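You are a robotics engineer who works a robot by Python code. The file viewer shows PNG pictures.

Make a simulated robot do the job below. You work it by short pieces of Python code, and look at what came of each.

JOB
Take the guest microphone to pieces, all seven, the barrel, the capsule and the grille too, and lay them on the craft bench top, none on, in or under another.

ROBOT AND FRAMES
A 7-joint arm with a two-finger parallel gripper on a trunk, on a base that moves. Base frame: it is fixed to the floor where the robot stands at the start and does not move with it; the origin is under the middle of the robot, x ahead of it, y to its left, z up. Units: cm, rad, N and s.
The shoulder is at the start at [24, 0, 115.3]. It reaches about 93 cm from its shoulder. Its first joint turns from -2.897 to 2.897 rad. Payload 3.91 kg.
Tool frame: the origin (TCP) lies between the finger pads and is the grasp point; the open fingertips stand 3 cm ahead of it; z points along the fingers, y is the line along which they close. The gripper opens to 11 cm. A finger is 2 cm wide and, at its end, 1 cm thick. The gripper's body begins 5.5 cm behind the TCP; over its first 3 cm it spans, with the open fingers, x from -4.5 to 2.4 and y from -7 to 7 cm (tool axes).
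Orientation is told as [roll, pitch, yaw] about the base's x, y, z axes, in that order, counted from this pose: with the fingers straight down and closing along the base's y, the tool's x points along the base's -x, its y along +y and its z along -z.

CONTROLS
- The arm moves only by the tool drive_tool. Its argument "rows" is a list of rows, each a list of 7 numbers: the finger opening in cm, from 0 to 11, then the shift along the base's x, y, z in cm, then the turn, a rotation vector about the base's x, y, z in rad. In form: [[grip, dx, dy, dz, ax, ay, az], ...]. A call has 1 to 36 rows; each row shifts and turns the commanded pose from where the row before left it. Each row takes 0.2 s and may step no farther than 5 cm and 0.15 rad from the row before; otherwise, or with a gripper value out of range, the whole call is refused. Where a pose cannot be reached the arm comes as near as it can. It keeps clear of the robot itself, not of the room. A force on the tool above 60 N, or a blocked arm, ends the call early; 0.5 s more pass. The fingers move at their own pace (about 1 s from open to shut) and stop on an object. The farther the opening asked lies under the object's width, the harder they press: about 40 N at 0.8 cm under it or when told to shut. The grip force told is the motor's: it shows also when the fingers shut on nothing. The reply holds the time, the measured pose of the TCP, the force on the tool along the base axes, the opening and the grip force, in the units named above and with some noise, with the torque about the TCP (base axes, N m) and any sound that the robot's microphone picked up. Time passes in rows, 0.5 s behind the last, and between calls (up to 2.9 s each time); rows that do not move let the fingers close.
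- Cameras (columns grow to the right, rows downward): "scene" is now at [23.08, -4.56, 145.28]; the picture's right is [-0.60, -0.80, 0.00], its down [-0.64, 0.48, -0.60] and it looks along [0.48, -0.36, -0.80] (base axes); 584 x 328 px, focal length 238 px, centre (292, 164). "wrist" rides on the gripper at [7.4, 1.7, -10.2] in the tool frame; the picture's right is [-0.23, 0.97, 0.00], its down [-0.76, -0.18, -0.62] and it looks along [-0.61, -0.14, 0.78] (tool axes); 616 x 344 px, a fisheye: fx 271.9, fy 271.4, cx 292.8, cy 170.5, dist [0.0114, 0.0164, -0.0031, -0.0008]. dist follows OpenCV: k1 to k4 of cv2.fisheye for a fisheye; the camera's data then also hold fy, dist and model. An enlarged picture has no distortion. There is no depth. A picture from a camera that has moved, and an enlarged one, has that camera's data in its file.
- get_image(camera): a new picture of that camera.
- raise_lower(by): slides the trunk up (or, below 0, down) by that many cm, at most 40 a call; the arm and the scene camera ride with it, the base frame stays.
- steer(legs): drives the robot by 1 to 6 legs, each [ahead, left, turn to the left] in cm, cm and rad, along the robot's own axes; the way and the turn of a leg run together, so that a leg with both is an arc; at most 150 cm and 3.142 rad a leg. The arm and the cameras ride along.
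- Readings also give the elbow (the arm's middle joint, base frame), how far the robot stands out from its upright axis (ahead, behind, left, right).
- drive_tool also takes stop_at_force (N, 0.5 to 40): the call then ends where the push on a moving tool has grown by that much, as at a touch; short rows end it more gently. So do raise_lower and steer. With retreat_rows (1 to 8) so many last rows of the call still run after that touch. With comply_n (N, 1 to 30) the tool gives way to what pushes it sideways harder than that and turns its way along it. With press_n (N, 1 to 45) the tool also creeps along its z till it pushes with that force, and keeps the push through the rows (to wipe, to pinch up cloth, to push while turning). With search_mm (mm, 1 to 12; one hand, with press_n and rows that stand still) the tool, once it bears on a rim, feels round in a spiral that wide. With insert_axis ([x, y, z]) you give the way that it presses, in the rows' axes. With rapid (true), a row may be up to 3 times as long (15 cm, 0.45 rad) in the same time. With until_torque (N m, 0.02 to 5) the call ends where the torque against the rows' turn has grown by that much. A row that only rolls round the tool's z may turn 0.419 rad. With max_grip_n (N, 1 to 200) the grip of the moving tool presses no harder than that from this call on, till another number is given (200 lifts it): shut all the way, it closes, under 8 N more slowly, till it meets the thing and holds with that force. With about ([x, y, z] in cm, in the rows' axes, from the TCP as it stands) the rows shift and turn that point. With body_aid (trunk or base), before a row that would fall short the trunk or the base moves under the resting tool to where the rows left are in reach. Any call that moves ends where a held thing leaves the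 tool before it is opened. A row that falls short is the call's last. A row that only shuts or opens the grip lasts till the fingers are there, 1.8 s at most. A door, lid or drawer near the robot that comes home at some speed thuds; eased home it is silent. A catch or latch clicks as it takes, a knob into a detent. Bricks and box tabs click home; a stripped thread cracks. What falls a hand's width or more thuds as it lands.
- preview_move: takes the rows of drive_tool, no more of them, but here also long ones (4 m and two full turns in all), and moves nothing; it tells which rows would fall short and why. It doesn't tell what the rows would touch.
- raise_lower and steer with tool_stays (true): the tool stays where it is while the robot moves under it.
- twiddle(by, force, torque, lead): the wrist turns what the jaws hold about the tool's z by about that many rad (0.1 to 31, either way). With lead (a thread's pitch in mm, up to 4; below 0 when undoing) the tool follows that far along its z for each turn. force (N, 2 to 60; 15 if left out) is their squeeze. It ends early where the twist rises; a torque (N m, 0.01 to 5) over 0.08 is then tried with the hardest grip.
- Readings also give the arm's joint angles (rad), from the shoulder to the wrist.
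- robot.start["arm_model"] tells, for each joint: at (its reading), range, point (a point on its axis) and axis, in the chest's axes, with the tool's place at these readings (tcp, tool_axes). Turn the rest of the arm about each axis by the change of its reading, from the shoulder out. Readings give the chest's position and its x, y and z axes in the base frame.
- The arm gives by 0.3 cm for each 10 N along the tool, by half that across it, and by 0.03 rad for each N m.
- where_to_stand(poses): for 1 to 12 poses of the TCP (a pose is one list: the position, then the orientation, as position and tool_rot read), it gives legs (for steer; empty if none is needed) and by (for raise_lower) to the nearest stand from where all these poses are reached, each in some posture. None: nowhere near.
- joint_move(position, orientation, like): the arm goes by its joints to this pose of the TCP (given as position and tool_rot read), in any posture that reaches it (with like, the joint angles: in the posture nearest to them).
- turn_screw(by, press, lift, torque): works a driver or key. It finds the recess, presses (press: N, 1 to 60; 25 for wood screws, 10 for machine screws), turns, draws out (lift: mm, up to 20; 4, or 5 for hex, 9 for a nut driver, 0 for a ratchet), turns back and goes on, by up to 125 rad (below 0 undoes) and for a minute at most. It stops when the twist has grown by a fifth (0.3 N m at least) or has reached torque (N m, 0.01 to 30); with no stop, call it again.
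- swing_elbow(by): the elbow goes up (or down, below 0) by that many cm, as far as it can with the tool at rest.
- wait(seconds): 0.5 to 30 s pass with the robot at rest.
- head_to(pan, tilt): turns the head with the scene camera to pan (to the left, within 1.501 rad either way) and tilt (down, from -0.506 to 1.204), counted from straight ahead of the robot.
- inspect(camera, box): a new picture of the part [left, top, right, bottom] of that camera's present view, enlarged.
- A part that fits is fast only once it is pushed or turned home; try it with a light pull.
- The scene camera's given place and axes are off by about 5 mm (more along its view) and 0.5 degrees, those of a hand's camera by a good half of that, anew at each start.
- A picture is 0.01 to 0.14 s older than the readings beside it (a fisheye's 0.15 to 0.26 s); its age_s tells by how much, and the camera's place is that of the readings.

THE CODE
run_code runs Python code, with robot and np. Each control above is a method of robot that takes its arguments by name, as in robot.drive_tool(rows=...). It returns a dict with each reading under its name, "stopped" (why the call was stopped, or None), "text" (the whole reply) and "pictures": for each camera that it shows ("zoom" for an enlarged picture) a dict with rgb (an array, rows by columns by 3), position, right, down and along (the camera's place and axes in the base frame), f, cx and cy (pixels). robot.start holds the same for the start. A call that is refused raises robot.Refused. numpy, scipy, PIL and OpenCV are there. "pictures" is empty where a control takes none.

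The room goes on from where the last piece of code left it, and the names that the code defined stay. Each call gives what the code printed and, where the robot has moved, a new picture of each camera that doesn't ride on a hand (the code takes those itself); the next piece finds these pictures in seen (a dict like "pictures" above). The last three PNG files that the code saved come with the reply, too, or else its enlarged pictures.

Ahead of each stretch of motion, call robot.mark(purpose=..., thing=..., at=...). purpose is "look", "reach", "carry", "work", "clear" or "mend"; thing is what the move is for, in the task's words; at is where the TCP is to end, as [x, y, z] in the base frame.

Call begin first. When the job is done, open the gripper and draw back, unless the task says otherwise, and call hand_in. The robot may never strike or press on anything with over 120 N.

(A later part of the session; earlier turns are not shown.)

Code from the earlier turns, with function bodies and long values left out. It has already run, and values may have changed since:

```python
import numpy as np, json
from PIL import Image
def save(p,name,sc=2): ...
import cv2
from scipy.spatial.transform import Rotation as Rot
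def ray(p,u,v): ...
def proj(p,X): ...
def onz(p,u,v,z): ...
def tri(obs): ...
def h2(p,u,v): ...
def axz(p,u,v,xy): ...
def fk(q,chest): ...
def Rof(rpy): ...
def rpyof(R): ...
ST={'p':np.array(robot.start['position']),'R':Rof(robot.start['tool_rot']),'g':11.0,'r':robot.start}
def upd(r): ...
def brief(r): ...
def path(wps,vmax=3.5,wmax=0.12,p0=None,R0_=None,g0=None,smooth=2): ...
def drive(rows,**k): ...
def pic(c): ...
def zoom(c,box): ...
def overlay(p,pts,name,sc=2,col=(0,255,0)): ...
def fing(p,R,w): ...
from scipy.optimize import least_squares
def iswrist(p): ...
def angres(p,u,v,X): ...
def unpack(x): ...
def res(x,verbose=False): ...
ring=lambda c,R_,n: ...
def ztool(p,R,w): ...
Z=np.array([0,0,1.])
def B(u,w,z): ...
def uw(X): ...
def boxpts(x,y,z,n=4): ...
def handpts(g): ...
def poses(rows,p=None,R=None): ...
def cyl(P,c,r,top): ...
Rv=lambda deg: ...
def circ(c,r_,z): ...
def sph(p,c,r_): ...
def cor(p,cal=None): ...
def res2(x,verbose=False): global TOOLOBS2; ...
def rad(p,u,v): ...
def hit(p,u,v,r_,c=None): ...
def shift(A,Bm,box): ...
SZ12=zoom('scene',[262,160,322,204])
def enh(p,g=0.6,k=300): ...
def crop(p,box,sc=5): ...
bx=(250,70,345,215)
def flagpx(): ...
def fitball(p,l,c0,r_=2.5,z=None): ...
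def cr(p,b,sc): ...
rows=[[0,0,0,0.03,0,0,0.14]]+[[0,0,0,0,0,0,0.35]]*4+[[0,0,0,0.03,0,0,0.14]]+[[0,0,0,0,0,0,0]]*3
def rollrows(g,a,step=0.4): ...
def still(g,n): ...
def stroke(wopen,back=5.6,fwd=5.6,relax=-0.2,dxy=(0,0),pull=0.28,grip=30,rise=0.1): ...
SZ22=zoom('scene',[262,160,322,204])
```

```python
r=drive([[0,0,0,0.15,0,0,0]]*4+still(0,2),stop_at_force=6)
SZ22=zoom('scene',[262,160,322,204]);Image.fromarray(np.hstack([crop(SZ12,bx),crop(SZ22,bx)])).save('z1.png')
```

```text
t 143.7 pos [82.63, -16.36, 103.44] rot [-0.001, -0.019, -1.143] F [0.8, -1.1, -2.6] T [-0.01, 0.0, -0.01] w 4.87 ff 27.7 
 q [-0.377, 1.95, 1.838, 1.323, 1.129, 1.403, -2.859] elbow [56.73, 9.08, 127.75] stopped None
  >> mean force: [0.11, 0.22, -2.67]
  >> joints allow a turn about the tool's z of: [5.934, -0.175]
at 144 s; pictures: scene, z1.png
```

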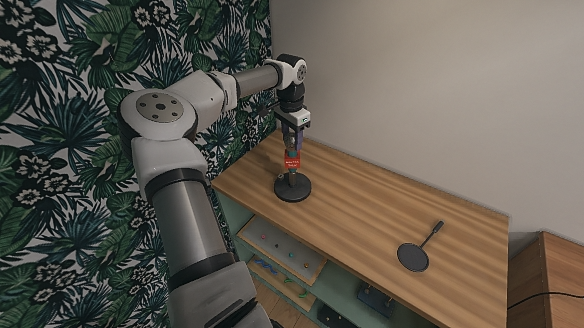

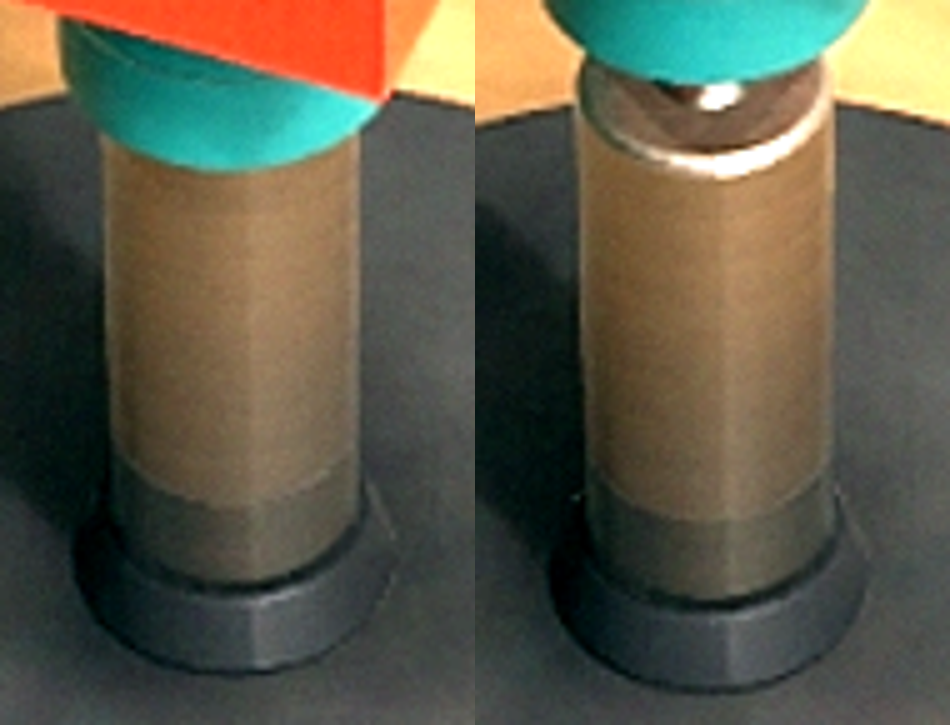

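```python
def rz(a,R=None): return Rot.from_rotvec([0,0,a]).as_matrix()@(ST['R'] if R is None else R)
p=ST['p'];HP=B(35,62,0)
robot.mark(purpose="carry",thing="barrel with capsule and grille",at=[HP[0],HP[1],93.0])
OFFP=p.copy()
wps=[(p+2.5*Z,rz(-0.25),0),(p+2.8*Z+(HP-p)*[0.35,0.35,0],rz(-1.0),0),(HP+102*Z,rz(-2.1),0),(HP+94.2*Z,rz(-2.8),0)]
rows=path(wps,vmax=2.0,wmax=0.145)+still(0,2);print(len(rows))
r=drive(rows,max_grip_n=200)
SZ23=zoom('scene',[255,140,395,222]);save(SZ23,'z1.png')
SZ24=zoom('scene',[262,160,322,204]);save(SZ24,'z2.png')
```

```text
24
t 148.6 pos [67.16, -23.78, 94.16] rot [0.003, -0.015, 2.341] F [1.1, 0.8, -3.2] T [-0.02, 0.02, 0.0] w 4.82 ff 39.0 
 q [-0.405, 1.693, 1.674, 1.829, 1.466, 1.45, -0.609] elbow [58.23, 10.81, 118.96] stopped None
  >> mean force: [-0.62, 0.22, -2.69]
  >> joints allow a turn about the tool's z of: [3.491, -2.443]
at 149 s; pictures: scene, z1.png, z2.png
```

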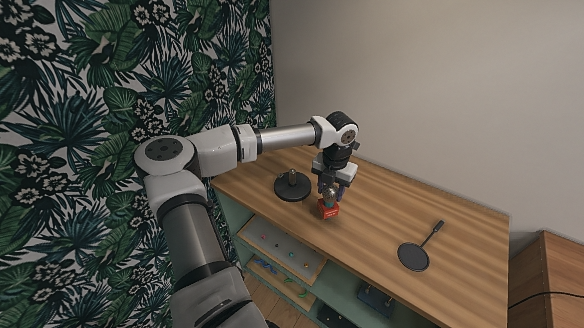

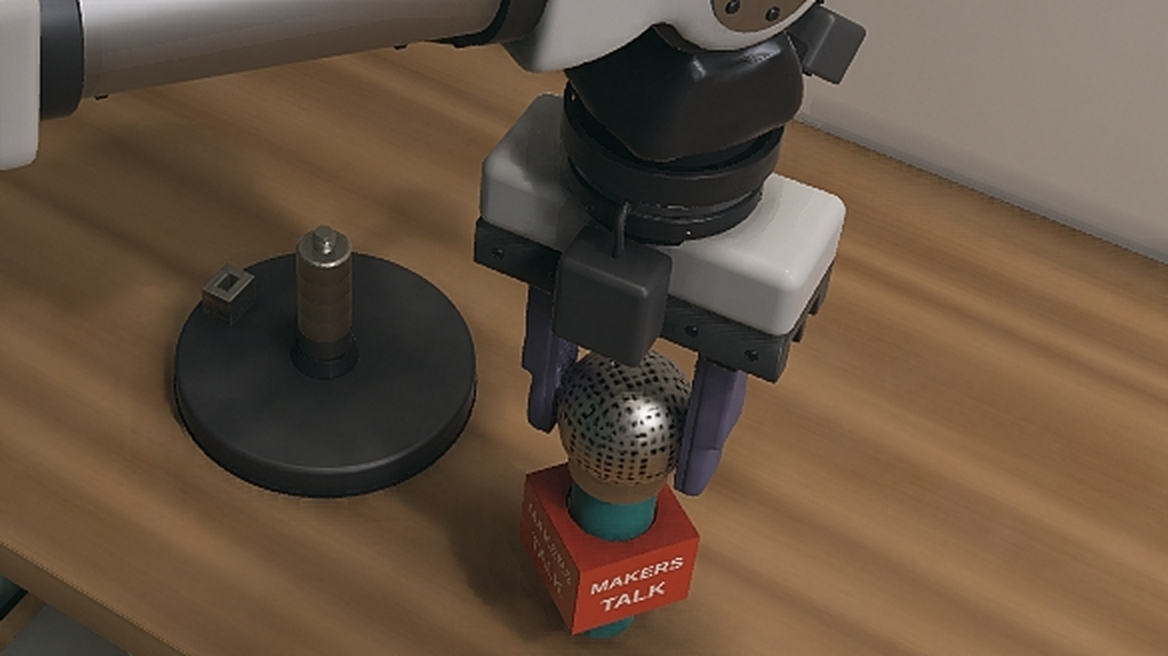

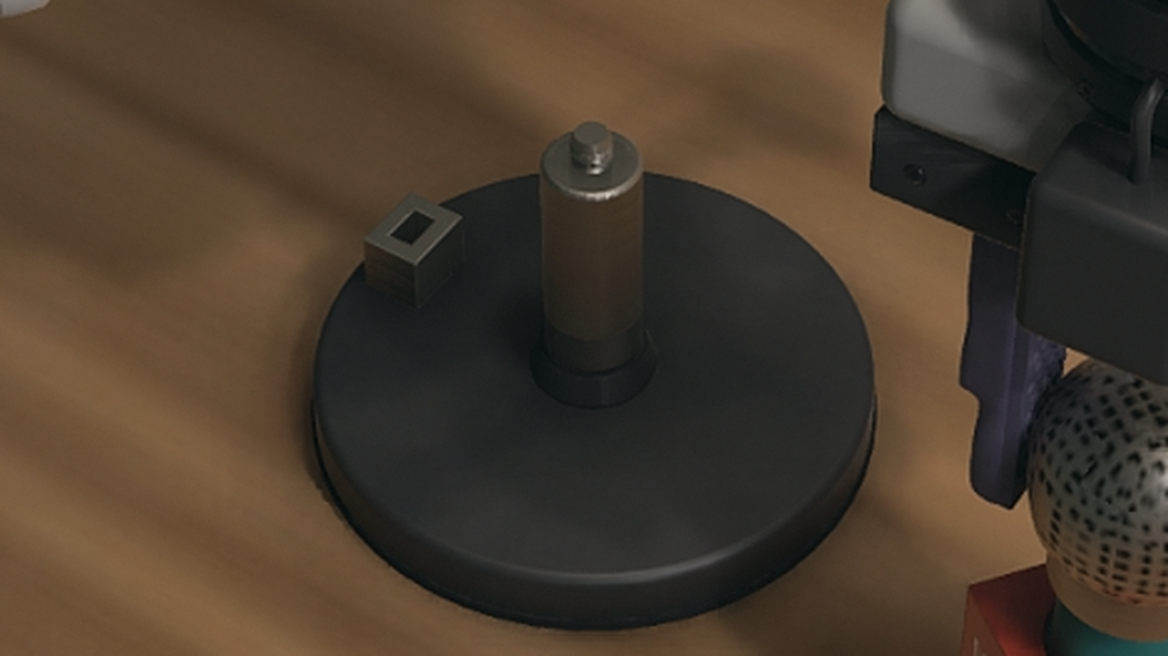

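```python
r=drive([[0,0,0,-0.3,0,0,0]]*3+[[0,0,0,-0.15,0,0,0]]*6,stop_at_force=5)
robot.mark(purpose="work",thing="grille",at=list(ST['p']))
FA=flagpx()
r=drive(still(0,10),press_n=40)
FB=flagpx();print(shift(FA,FB,(180,480,880,800)))
Image.fromarray(np.hstack([FA['rgb'],FB['rgb']])).save('w.png')
SZ25=zoom('scene',[275,160,395,230]);save(SZ25,'z1.png')
```

```text
t 150.2 pos [67.11, -23.81, 93.36] rot [0.003, -0.015, 2.341] F [0.0, 0.3, -2.2] T [0.01, -0.02, 0.0] w 4.82 ff 39.3 
 q [-0.401, 1.684, 1.688, 1.829, 1.478, 1.44, -0.611] elbow [58.22, 10.94, 118.91] stopped stopped in row 6: the force on the tool changed by as much as was asked; the commanded pose now lies on the row's line, as far along as the tool got
  >> joints allow a turn about the tool's z of: [3.491, -2.443]
  >> stopped in row 6: the force on the tool changed by as much as was asked; the commanded pose now lies on the row's line, as far along as the tool got
t 152.6 pos [67.04, -23.75, 93.1] rot [-0.001, -0.006, 2.341] F [0.4, 2.0, 36.0] T [0.09, 0.03, 0.07] w 4.81 ff 38.6 
 q [-0.401, 1.679, 1.695, 1.829, 1.494, 1.429, -0.614] elbow [58.53, 10.95, 118.42] stopped None
  >> mean force: [-0.1, 2.38, 29.87]
  >> joints allow a turn about the tool's z of: [3.491, -2.443]
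(np.float64(10.0), np.float64(10.0), 0.815)
at 153 s; pictures: scene, w.png, z1.png
```

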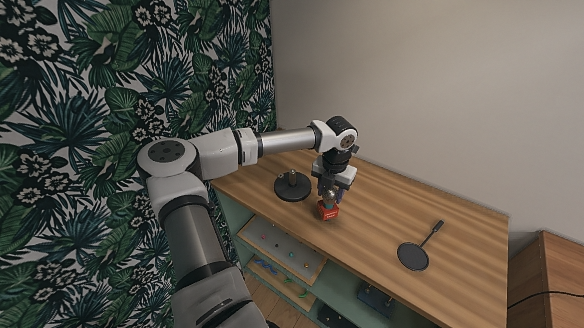

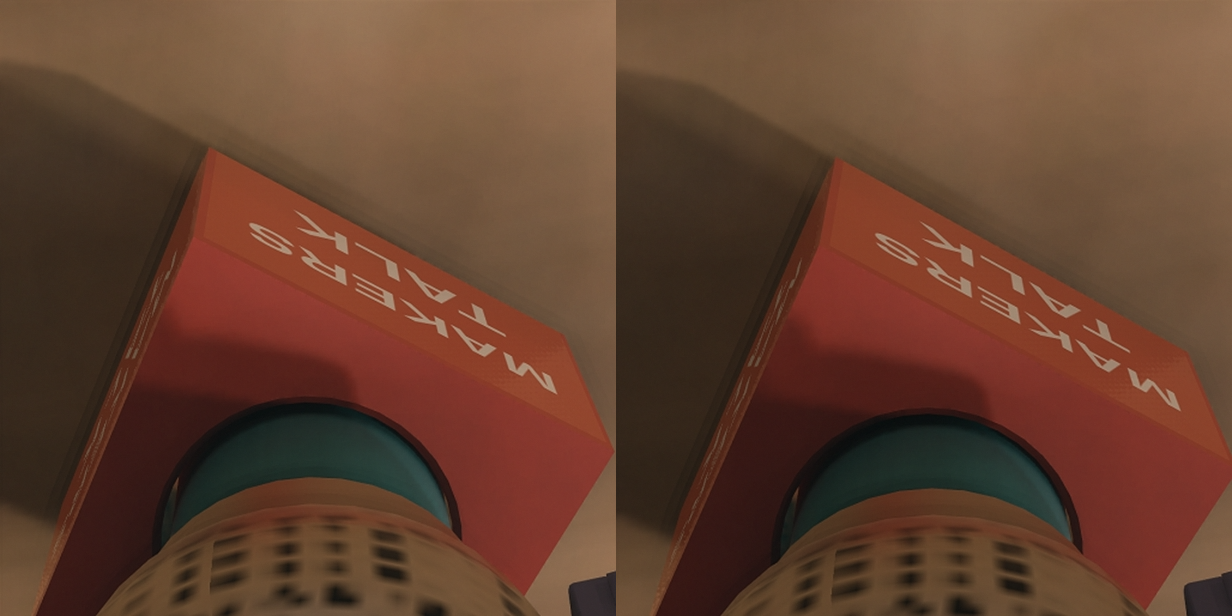

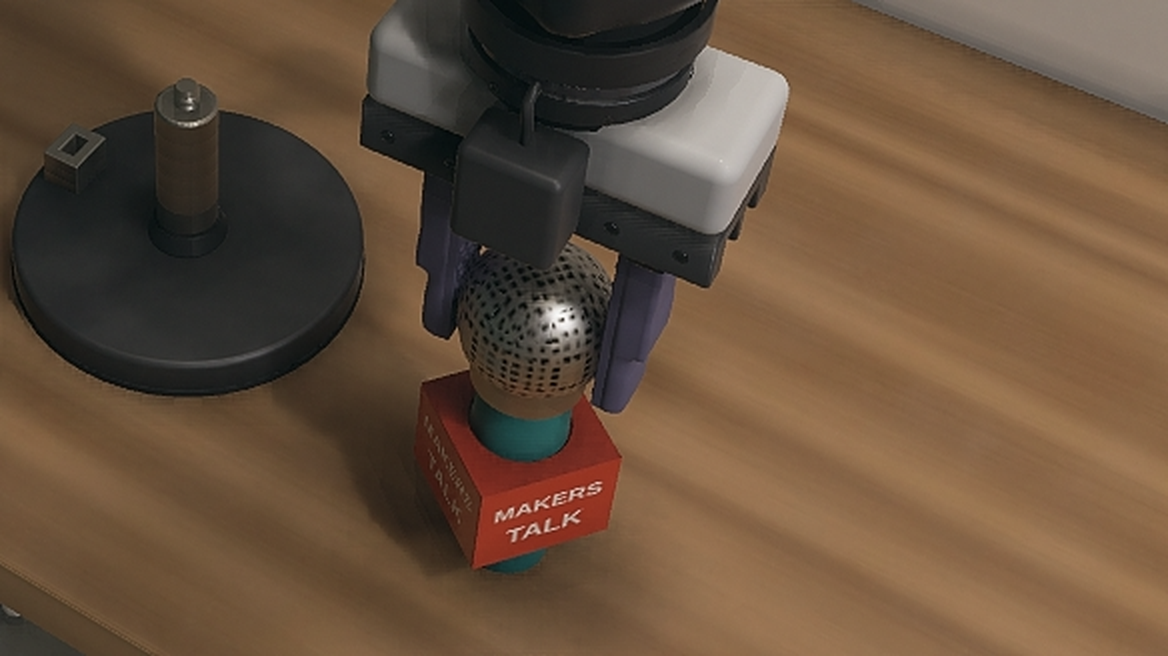

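```python
FA=FB
r=drive(still(0,2)+[[0,0,0,0,0,0,0.04]]*7+still(0,1),press_n=45)
FB=flagpx()
Image.fromarray(np.hstack([FA['rgb'],FB['rgb']])).save('w.png')
SZ26=zoom('scene',[275,160,395,230]);save(SZ26,'z1.png')
```

```text
t 154.8 pos [67.02, -23.85, 93.13] rot [0.0, 0.0, 2.605] F [-2.6, 2.4, 42.2] T [-0.06, 0.01, -0.2] w 4.79 ff 37.8 
 q [-0.4, 1.682, 1.702, 1.829, 1.492, 1.419, -0.88] elbow [58.42, 10.86, 118.5] stopped None
  >> joints allow a turn about the tool's z of: [3.84, -2.094]
at 155 s; pictures: scene, w.png, z1.png
```

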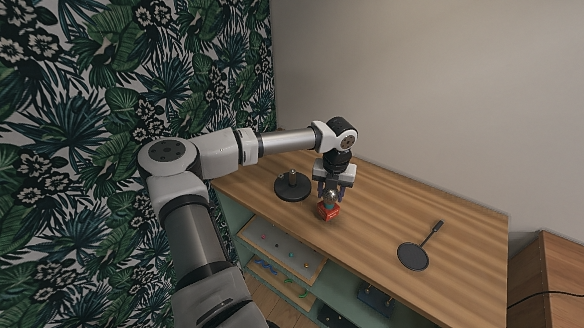

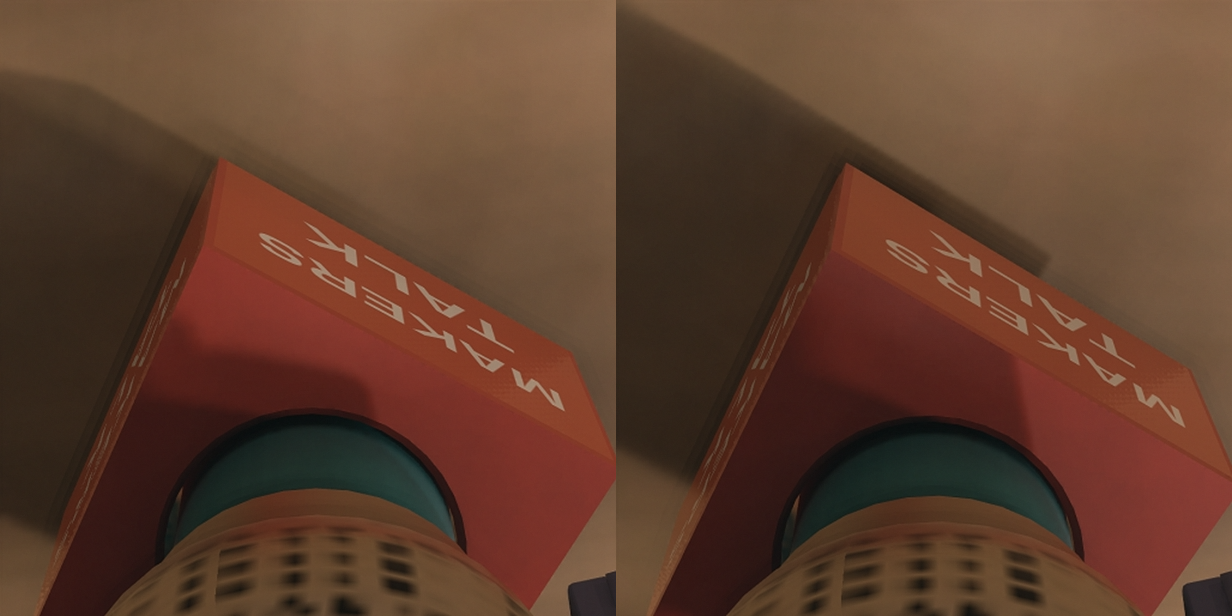

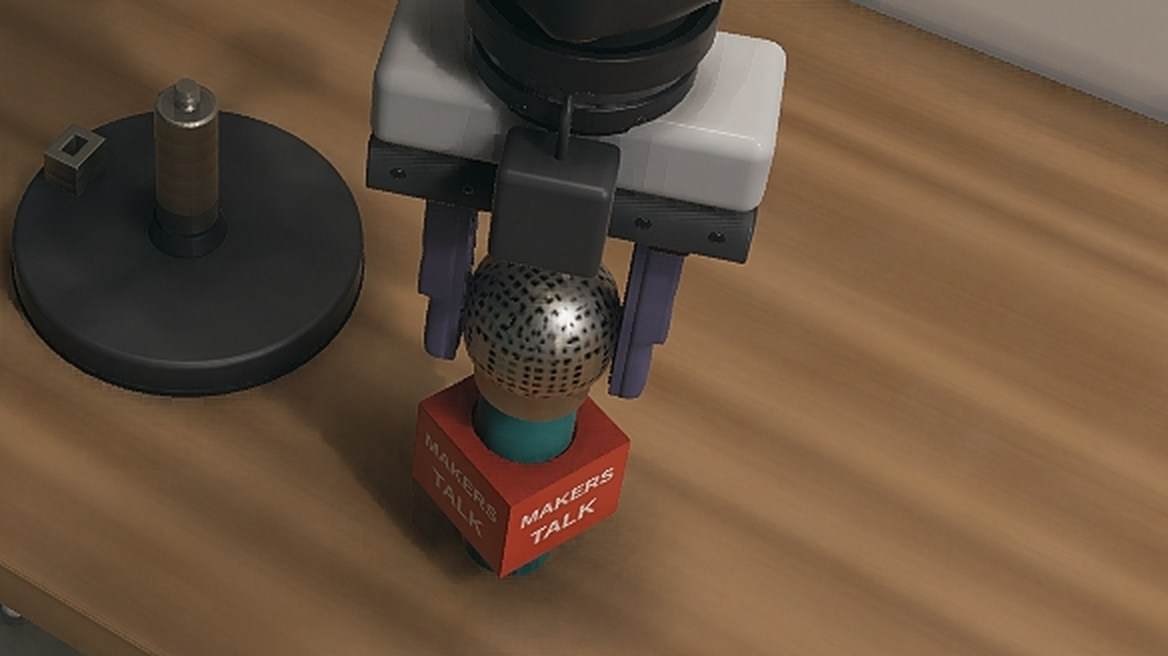

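```python
robot.mark(purpose="carry",thing="barrel with capsule and grille",at=[79.0,-19.0,95.2])
r=drive([[0,0,0,0.6,0,0,0]]*3+[[0,0,0,1.0,0,0,0]]*3+[[0,0,0,0.5,0,0,0]]+still(0,2))
WZ27=zoom('wrist',[225,20,375,170]);save(WZ27,'w.png')
SZ27=zoom('scene',[270,155,366,225]);save(SZ27,'z1.png')
```

```text
t 156.6 pos [66.98, -23.64, 96.24] rot [0.002, -0.017, 2.614] F [0.8, 0.6, -2.7] T [-0.01, 0.01, -0.04] w 4.79 ff 38.2 
 q [-0.408, 1.73, 1.648, 1.831, 1.422, 1.464, -0.88] elbow [57.96, 10.79, 120.31] stopped None
  >> mean force: [-0.32, -0.1, -2.4]
  >> joints allow a turn about the tool's z of: [3.84, -2.269]
at 157 s; pictures: scene, w.png, z1.png
```

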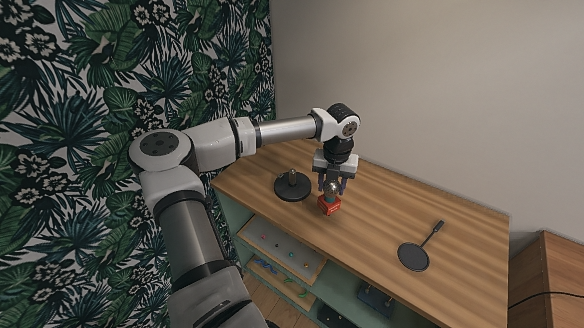

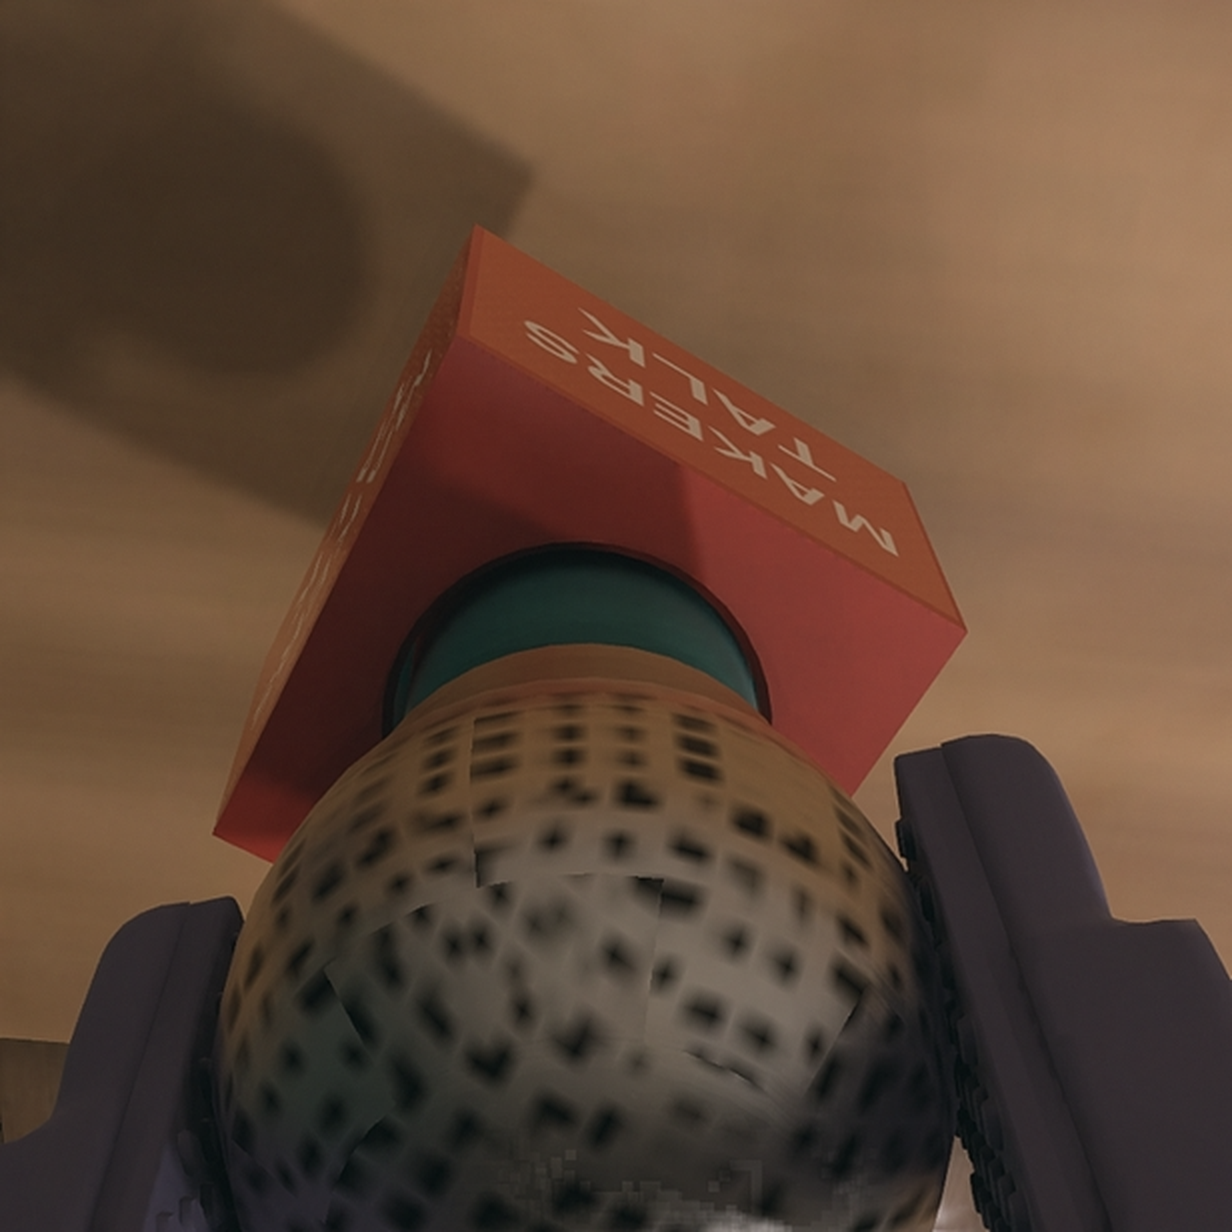

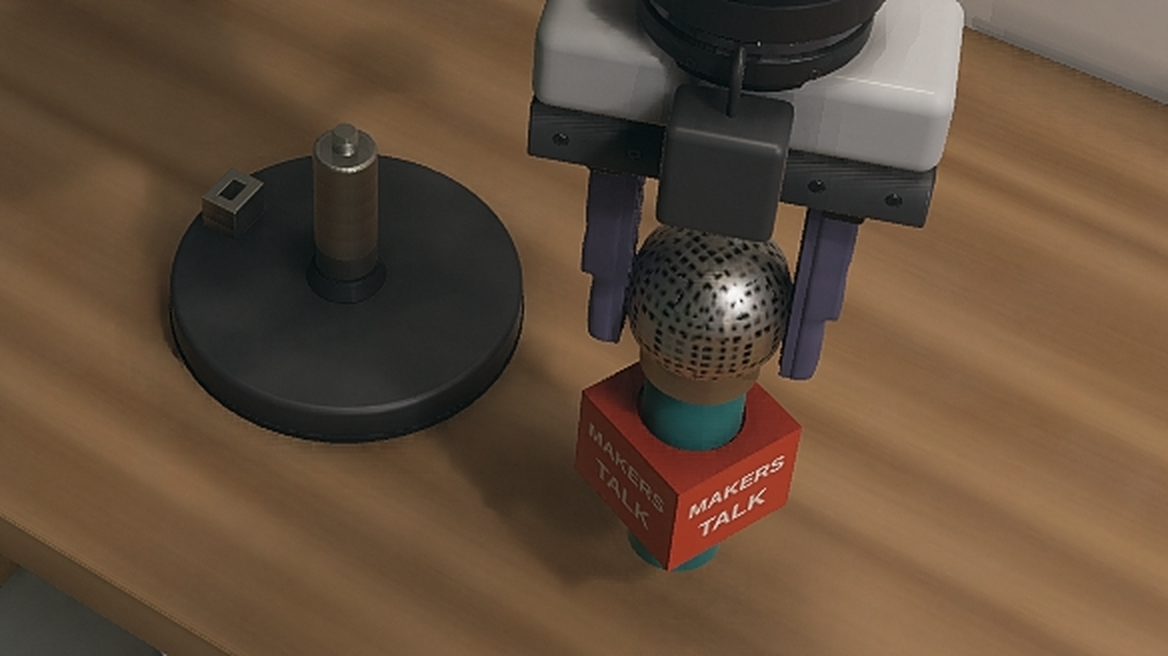

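```python
FA_,FH=2.475,3.91
FC=np.array([[sx*FA_,sy*FA_,z] for z in(0,-FH) for sx,sy in((1,1),(-1,1),(-1,-1),(1,-1))])
def fitflag(obs,c0,yaw0):
    def model(x): return x[:3]+FC@Rot.from_rotvec([x[4],x[5],0]).as_matrix().__matmul__(Rot.from_rotvec([0,0,x[3]]).as_matrix()).T
    x=np.r_[c0,yaw0,0,0];C=model(x);idx=[]
    for p,u,v,top in obs:
        o,d=ray(*h2(cor(p),u,v));e=np.linalg.norm(np.cross(C-o,d),axis=1);e[4:] += 99*top;e[:4]+=99*(1-top);idx.append(int(e.argmin()))
    f=lambda x:np.r_[np.concatenate([np.cross(model(x)[i]-ray(*h2(cor(p),u,v))[0],ray(*h2(cor(p),u,v))[1])*(2.5 if iswrist(p) else 1) for (p,u,v,t),i in zip(obs,idx)]),x[4:]*0.5]
    s=least_squares(f,x);return s.x,np.abs(s.fun).max(),idx
for u,v in((456,336),(967,631),(213,833)): print(onz(*h2(cor(WZ27),u,v),89.6))
ow=[(WZ27,477,225,0),(WZ27,456,336,1),(WZ27,905,482,0),(WZ27,967,631,1),(WZ27,213,833,1)]
os_=[(SZ27,583,391,1),(SZ27,677,492,1),(SZ27,802,426,1),(SZ27,668,571,0),(SZ27,576,469,0),(SZ27,792,503,0)]
c0=np.r_[ST['p'][:2],89.6]
for o in(ow,os_,ow+os_): print(fitflag(o,c0,0.3))
print('post top',onz(*h2(cor(SZ27),345,147),89.05),'stud top',onz(*h2(cor(SZ24),590,135),89.95),'boss',onz(*h2(cor(SZ24),594,363),82.1), 'block',onz(*h2(cor(SZ24),412,228),83.6))
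```

```text
[ 70.266 -25.354  89.6  ]
[ 65.412 -26.937  89.6  ]
[ 68.705 -20.507  89.6  ]
(array([ 67.222, -23.868,  90.082,   0.314,  -0.002,   0.005]), np.float64(0.04096643010582879), [7, 3, 6, 2, 0])
(array([ 66.563, -23.501,  90.548,   0.297,  -0.017,   0.04 ]), np.float64(0.0535505814339281), [0, 1, 2, 5, 4, 6])
(array([ 67.141, -23.794,  89.78 ,   0.318,  -0.01 ,   0.01 ]), np.float64(0.21027320888955092), [7, 3, 6, 2, 0, 0, 1, 2, 5, 4, 6])
post top [ 82.309 -16.186  89.05 ] stud top [ 82.18  -16.134  89.95 ] boss [ 82.287 -16.21   82.1  ] block [ 86.47  -12.644  83.6  ]
at 157 s; pictures: none, as the robot has not moved
```

```python
PP=np.array([82.5,-16.27,0]);dirAP=np.array([np.cos(1.287),np.sin(1.287),0])
offT=(np.array([67.2,-23.85,89.8])-ST['p'])@ST['R']
R1=rz(-0.335);A=PP-4.25*dirAP
tgt=A-(R1@offT)*[1,1,0];print(A,tgt)
robot.mark(purpose="carry",thing="barrel with capsule and grille",at=[tgt[0],tgt[1],95.3])
rows=path([(np.array([76.5,-22.6,96.5]),rz(-0.3),0),(tgt+[0,-0.6,96.0],R1,0)],vmax=2.2)+still(0,2)
r=drive(rows)
WZ28=zoom('wrist',[190,0,390,200]);save(WZ28,'w.png')
SZ28=zoom('scene',[255,145,351,205]);save(SZ28,'z1.png')
```

```text
[ 81.31 -20.35   0.  ] [ 81.171 -20.079   0.   ]
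t 158.9 pos [81.36, -20.61, 95.97] rot [0.004, -0.014, 2.28] F [0.6, -0.1, -3.4] T [-0.04, -0.02, -0.02] w 4.79 ff 37.4 
 q [-0.309, 1.677, 1.669, 1.318, 1.438, 1.515, -0.14] elbow [59.14, 7.63, 118.6] stopped None
  >> mean force: [0.15, 0.35, -2.72]
  >> joints allow a turn about the tool's z of: [3.142, -3.142]
at 159 s; pictures: scene, w.png, z1.png
```

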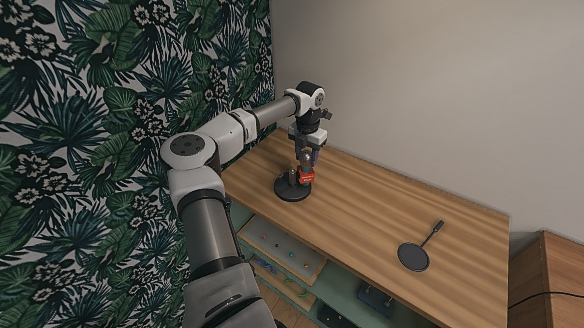

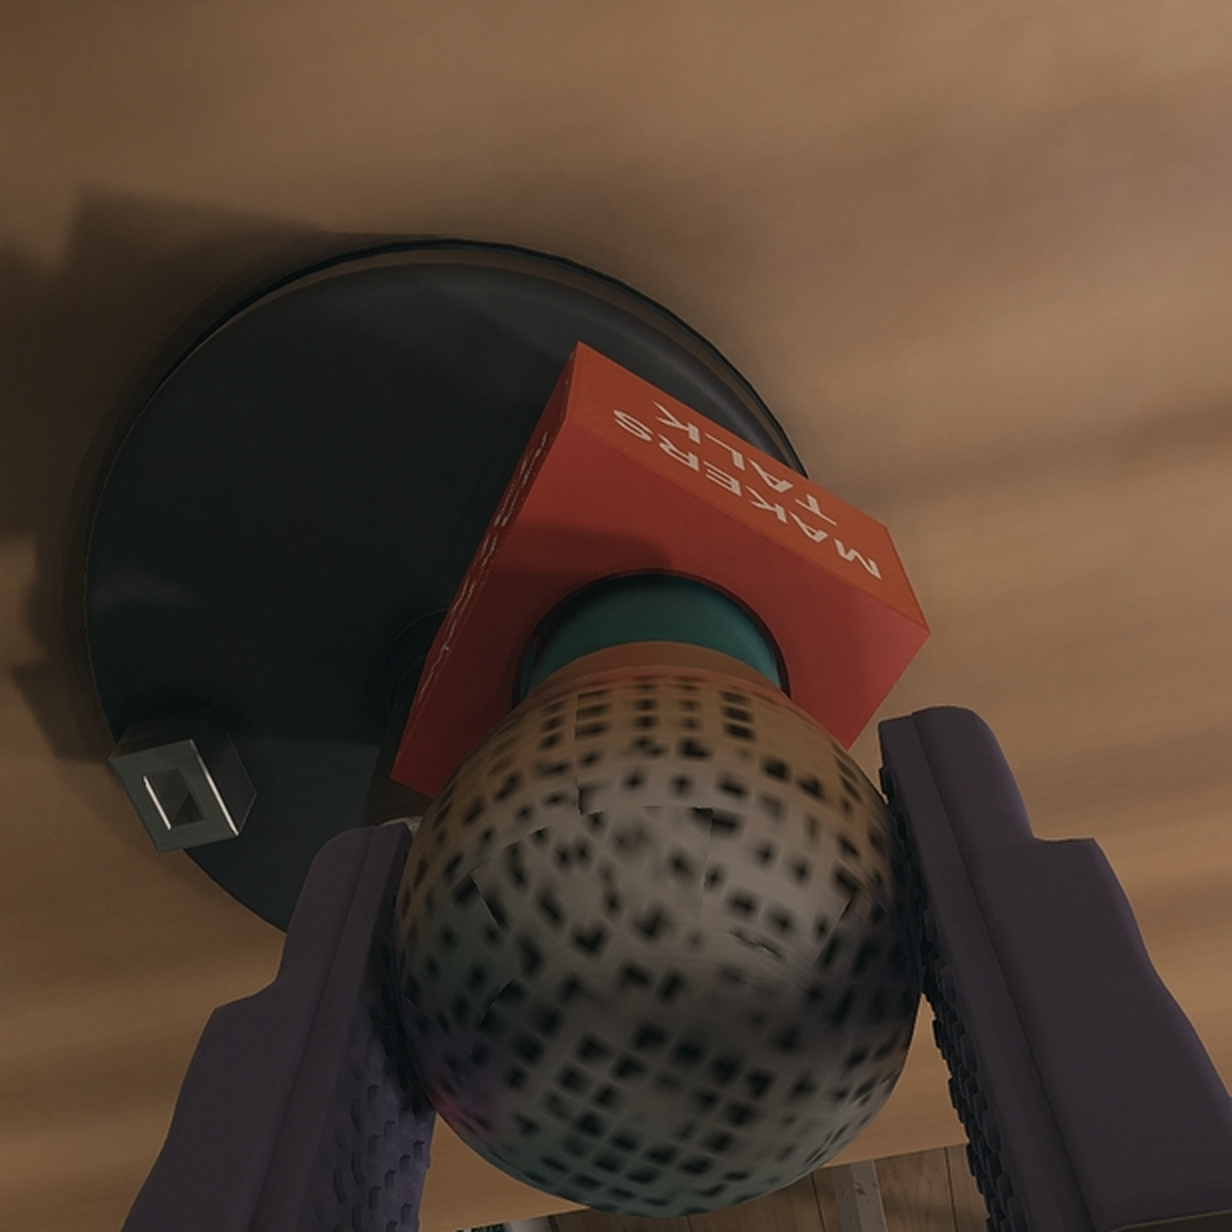

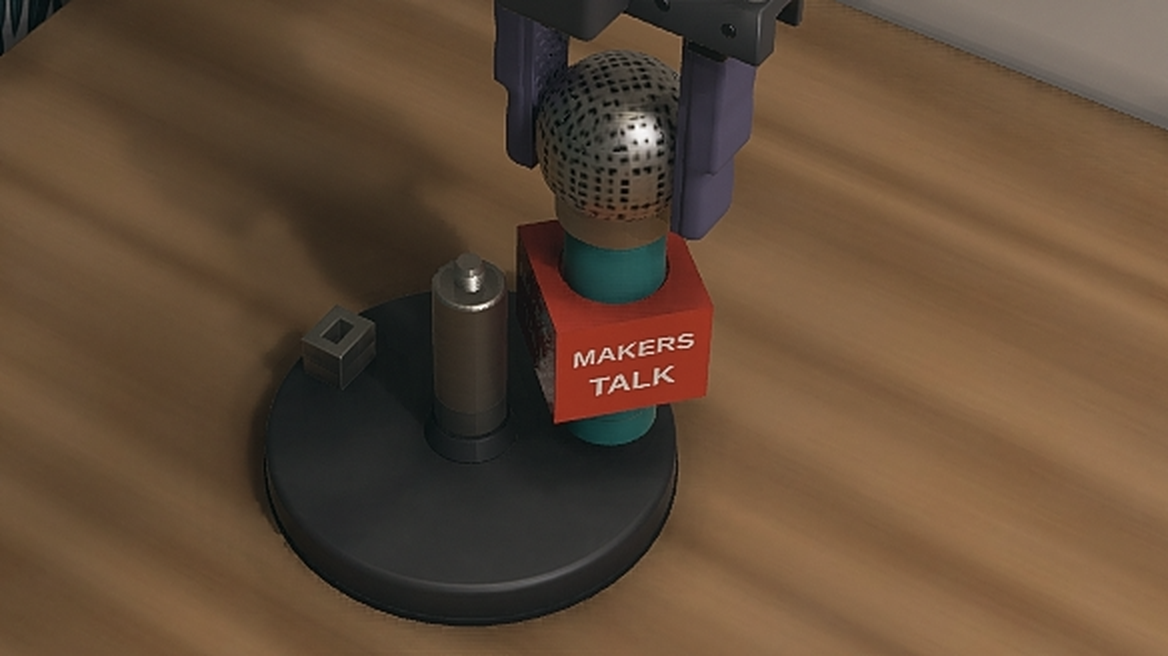

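```python
ow=[(WZ28,579,341,0),(WZ28,562,420,1),(WZ28,885,527,0),(WZ28,930,630,1),(WZ28,390,777,1)]
fx=fitflag(ow,np.r_[ST['p'][:2],89.7],0.0);print(fx)
def fitcirc(p,pts,c0,r_=None):
    X=np.array([onz(*h2(cor(p),u,v),z)[:2] for u,v,z in pts])
    s=least_squares(lambda x:np.linalg.norm(X-x[:2],axis=1)-(r_ or x[2]),np.r_[c0,r_ or 5]);return s.x,np.abs(s.fun).max()
pts=[(450,239,80.0),(250,292,80.0),(650,293,80.0),(760,405,80.0),(86,600,81.8),(108,750,81.8),(185,852,81.9),(283,930,81.9)]
bc=fitcirc(WZ28,pts,PP[:2]);print(bc)
print('block',onz(*h2(cor(WZ28),175,796),83.6))
d=bc[0][:2]-fx[0][:2];print(d,np.linalg.norm(d),np.degrees(np.arctan2(d[1],d[0])))
print(onz(*h2(cor(SZ28),469,283),89.05),fitflag([(SZ28,517,227,1),(SZ28,553,331,1),(SZ28,713,307,1),(SZ28,555,423,0),(SZ28,707,396,0)],np.r_[ST['p'][:2],89.7],0.0))
```

```text
(array([ 81.415, -20.854,  89.708,  -0.018,   0.001,   0.012]), np.float64(0.037781448888976055), [7, 3, 6, 2, 0])
(array([ 82.888, -16.553,   6.84 ]), np.float64(0.16055188467225623))
block [ 86.796 -12.945  83.6  ]
[1.473 4.301] 4.54630309624538 71.09156108561125
[ 82.214 -16.157  89.05 ] (array([ 80.761, -20.401,  90.126,  -0.041,  -0.009,   0.036]), np.float64(0.038681582100124956), [0, 1, 2, 5, 6])
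at 159 s; pictures: none, as the robot has not moved
```

```python
r=drive([[0,0.1,0.33,-0.2,0,0,0]]+[[0,0,0,-0.15,0,0,0]]*7,stop_at_force=5)
robot.mark(purpose="work",thing="grille",at=list(ST['p']))
r=drive(still(0,7),press_n=40)
FA=flagpx()
r=drive([[0,0,0,0,0,0,0.05]]*6+[[0,0,0,0,0,0,0.03]]*6+still(0,1),until_torque=0.7)
FB=flagpx()
Image.fromarray(np.hstack([FA['rgb'],FB['rgb']])).save('w.png')
SZ29=zoom('scene',[255,145,351,205]);save(SZ29,'z1.png')
```

```text
t 160.7 pos [81.44, -20.39, 94.88] rot [0.004, -0.014, 2.28] F [-1.1, 0.0, 1.2] T [-0.04, 0.12, 0.02] w 4.79 ff 37.6 
 q [-0.312, 1.663, 1.681, 1.321, 1.449, 1.501, -0.138] elbow [59.39, 7.67, 118.01] stopped None
  >> joints allow a turn about the tool's z of: [3.142, -2.793]
t 162.3 pos [81.21, -20.37, 94.92] rot [-0.002, -0.004, 2.283] F [-3.0, 2.9, 37.8] T [0.06, 0.13, 0.0] w 4.79 ff 37.6 
 q [-0.314, 1.658, 1.682, 1.325, 1.457, 1.492, -0.141] elbow [59.2, 8.06, 117.73] stopped None
  >> mean force: [-1.8, 2.13, 27.4]
  >> joints allow a turn about the tool's z of: [3.142, -2.793]
t 165.1 pos [81.42, -20.5, 94.9] rot [0.002, 0.0, 2.751] F [0.9, -2.2, 34.8] T [0.1, -0.12, -0.22] w 4.79 ff 37.3 
 q [-0.311, 1.669, 1.695, 1.318, 1.442, 1.477, -0.606] elbow [59.17, 7.66, 117.89] stopped None
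  >> joints allow a turn about the tool's z of: [3.491, -2.443]
at 165 s; pictures: scene, w.png, z1.png
```

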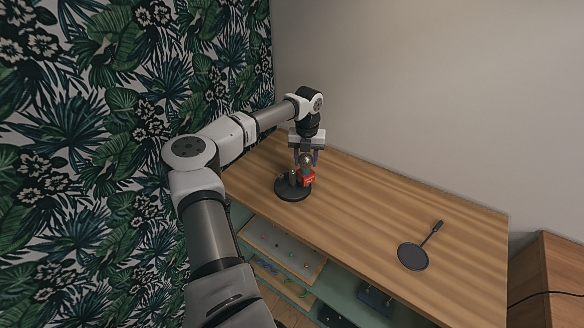

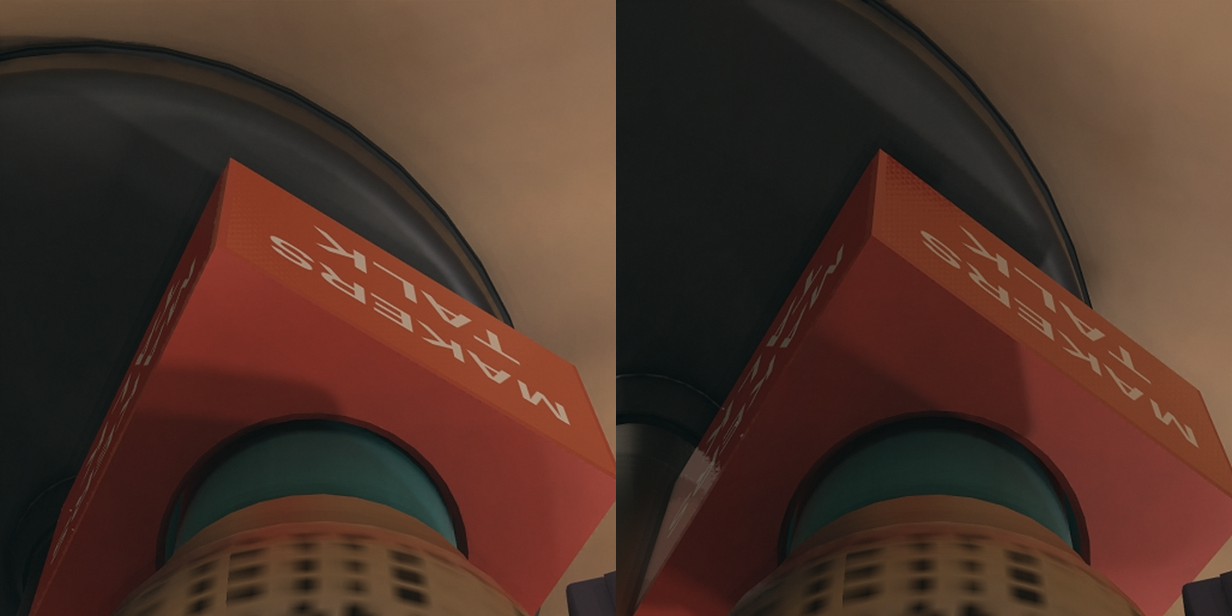

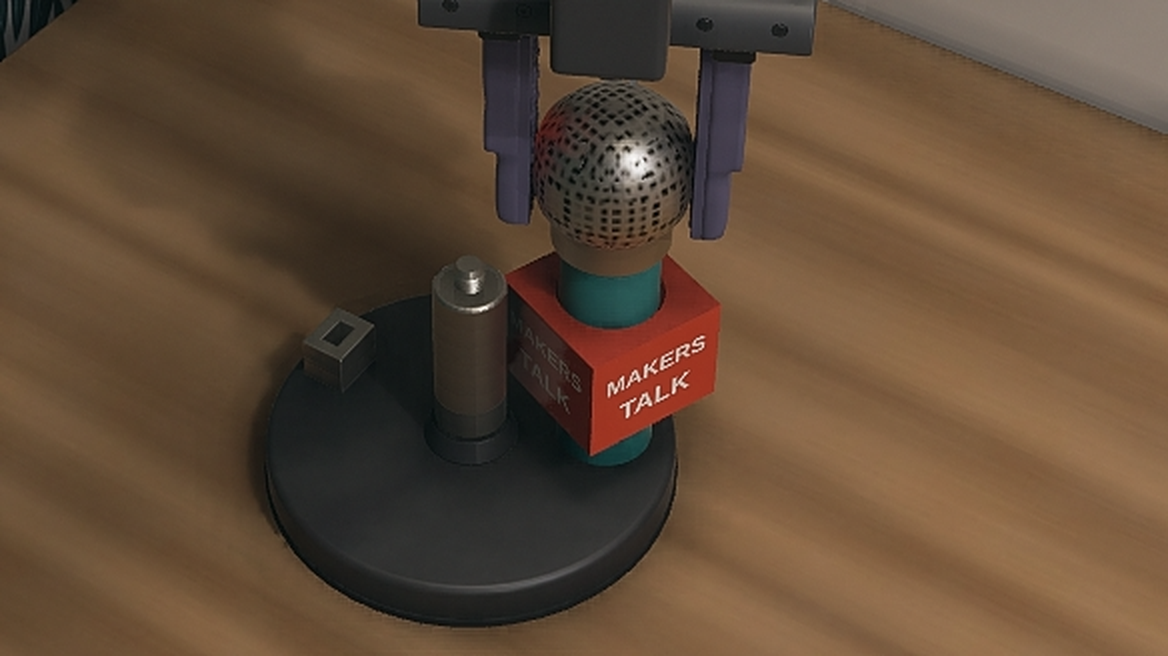

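```python
FA=FB
r=drive([[0,0,0,0,0,0,0.06]]*10+still(0,1),until_torque=0.5)
FB=flagpx()
Image.fromarray(np.hstack([FA['rgb'],FB['rgb']])).save('w.png')
SZ30=zoom('scene',[255,145,351,205]);save(SZ30,'z1.png')
```

```text
t 167.5 pos [81.4, -20.35, 94.86] rot [0.002, -0.002, -2.931] F [2.3, 2.6, 36.3] T [0.36, -0.13, -0.23] w 4.79 ff 37.8 
 q [-0.312, 1.682, 1.716, 1.321, 1.421, 1.463, -1.201] elbow [59.33, 7.69, 118.52] stopped None
  >> joints allow a turn about the tool's z of: [4.189, -1.745]
at 168 s; pictures: scene, w.png, z1.png
```

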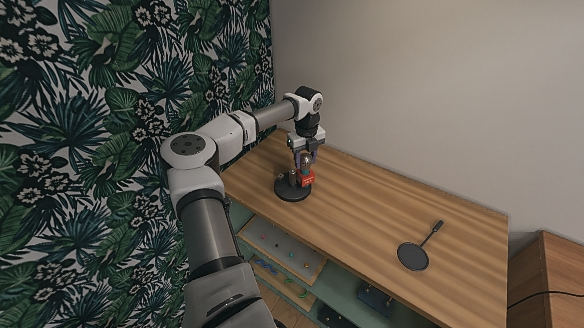

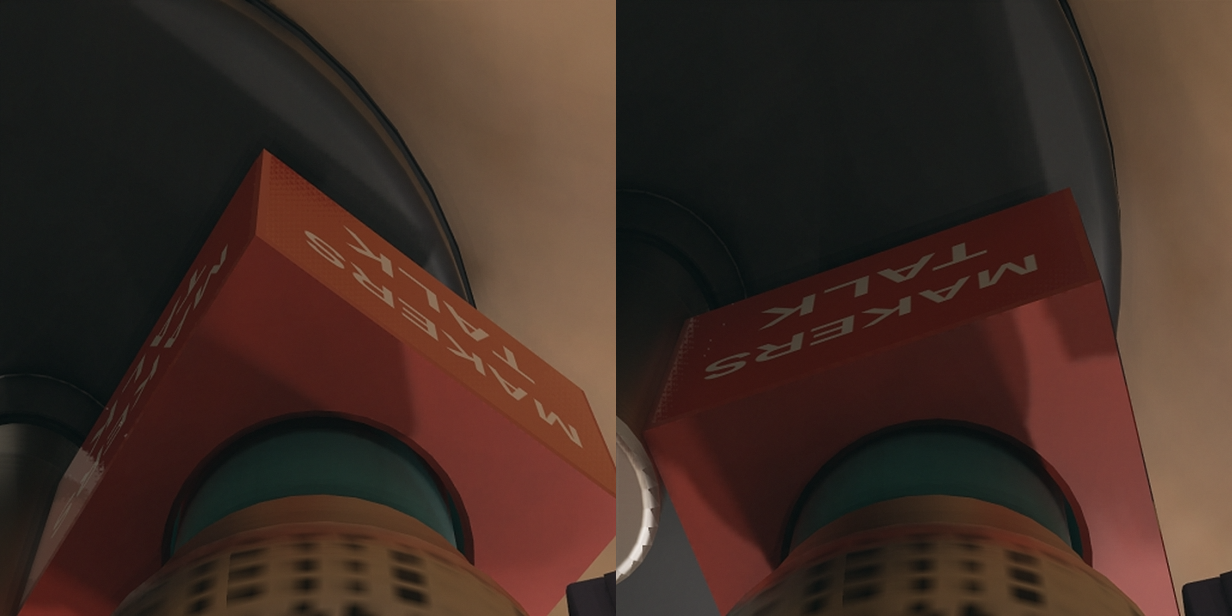

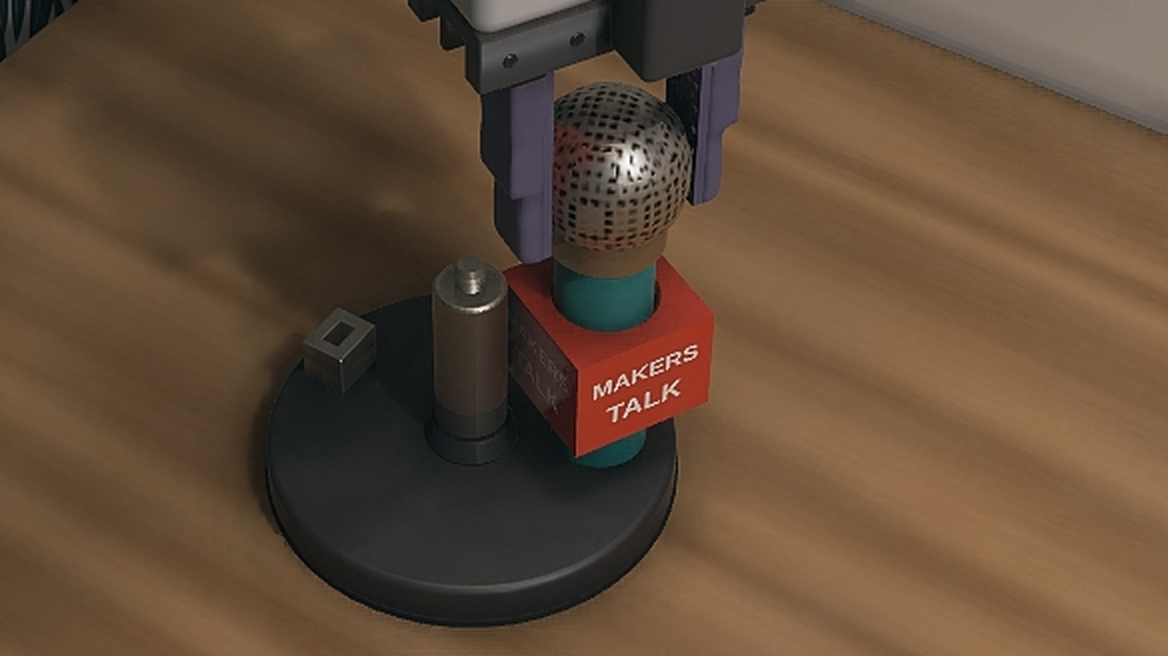

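```python
def chan(p,box,sc=2):
    a=p['rgb'][box[1]:box[3],box[0]:box[2]].astype(np.float32);g=np.log(a[...,1]+a[...,2]+5)
    hp=cv2.GaussianBlur(g,(0,0),1.2)-cv2.GaussianBlur(g,(0,0),9)
    return cv2.resize(np.clip(128+hp*1500,0,255).astype(np.uint8),None,fx=sc,fy=sc,interpolation=cv2.INTER_CUBIC)
b=(150,390,490,580)
Image.fromarray(np.vstack([np.hstack([chan(FA,b),chan(FB,b)]),np.hstack([cv2.cvtColor(crop(FA,b,2),cv2.COLOR_RGB2GRAY),cv2.cvtColor(crop(FB,b,2),cv2.COLOR_RGB2GRAY)])])).save('w.png')
b=(255,105,375,245)
Image.fromarray(np.hstack([chan(SZ28,b,4),chan(SZ29,b,4),chan(SZ30,b,4)])).save('z1.png')
```

```text
at 168 s; pictures: w.png, z1.png
```

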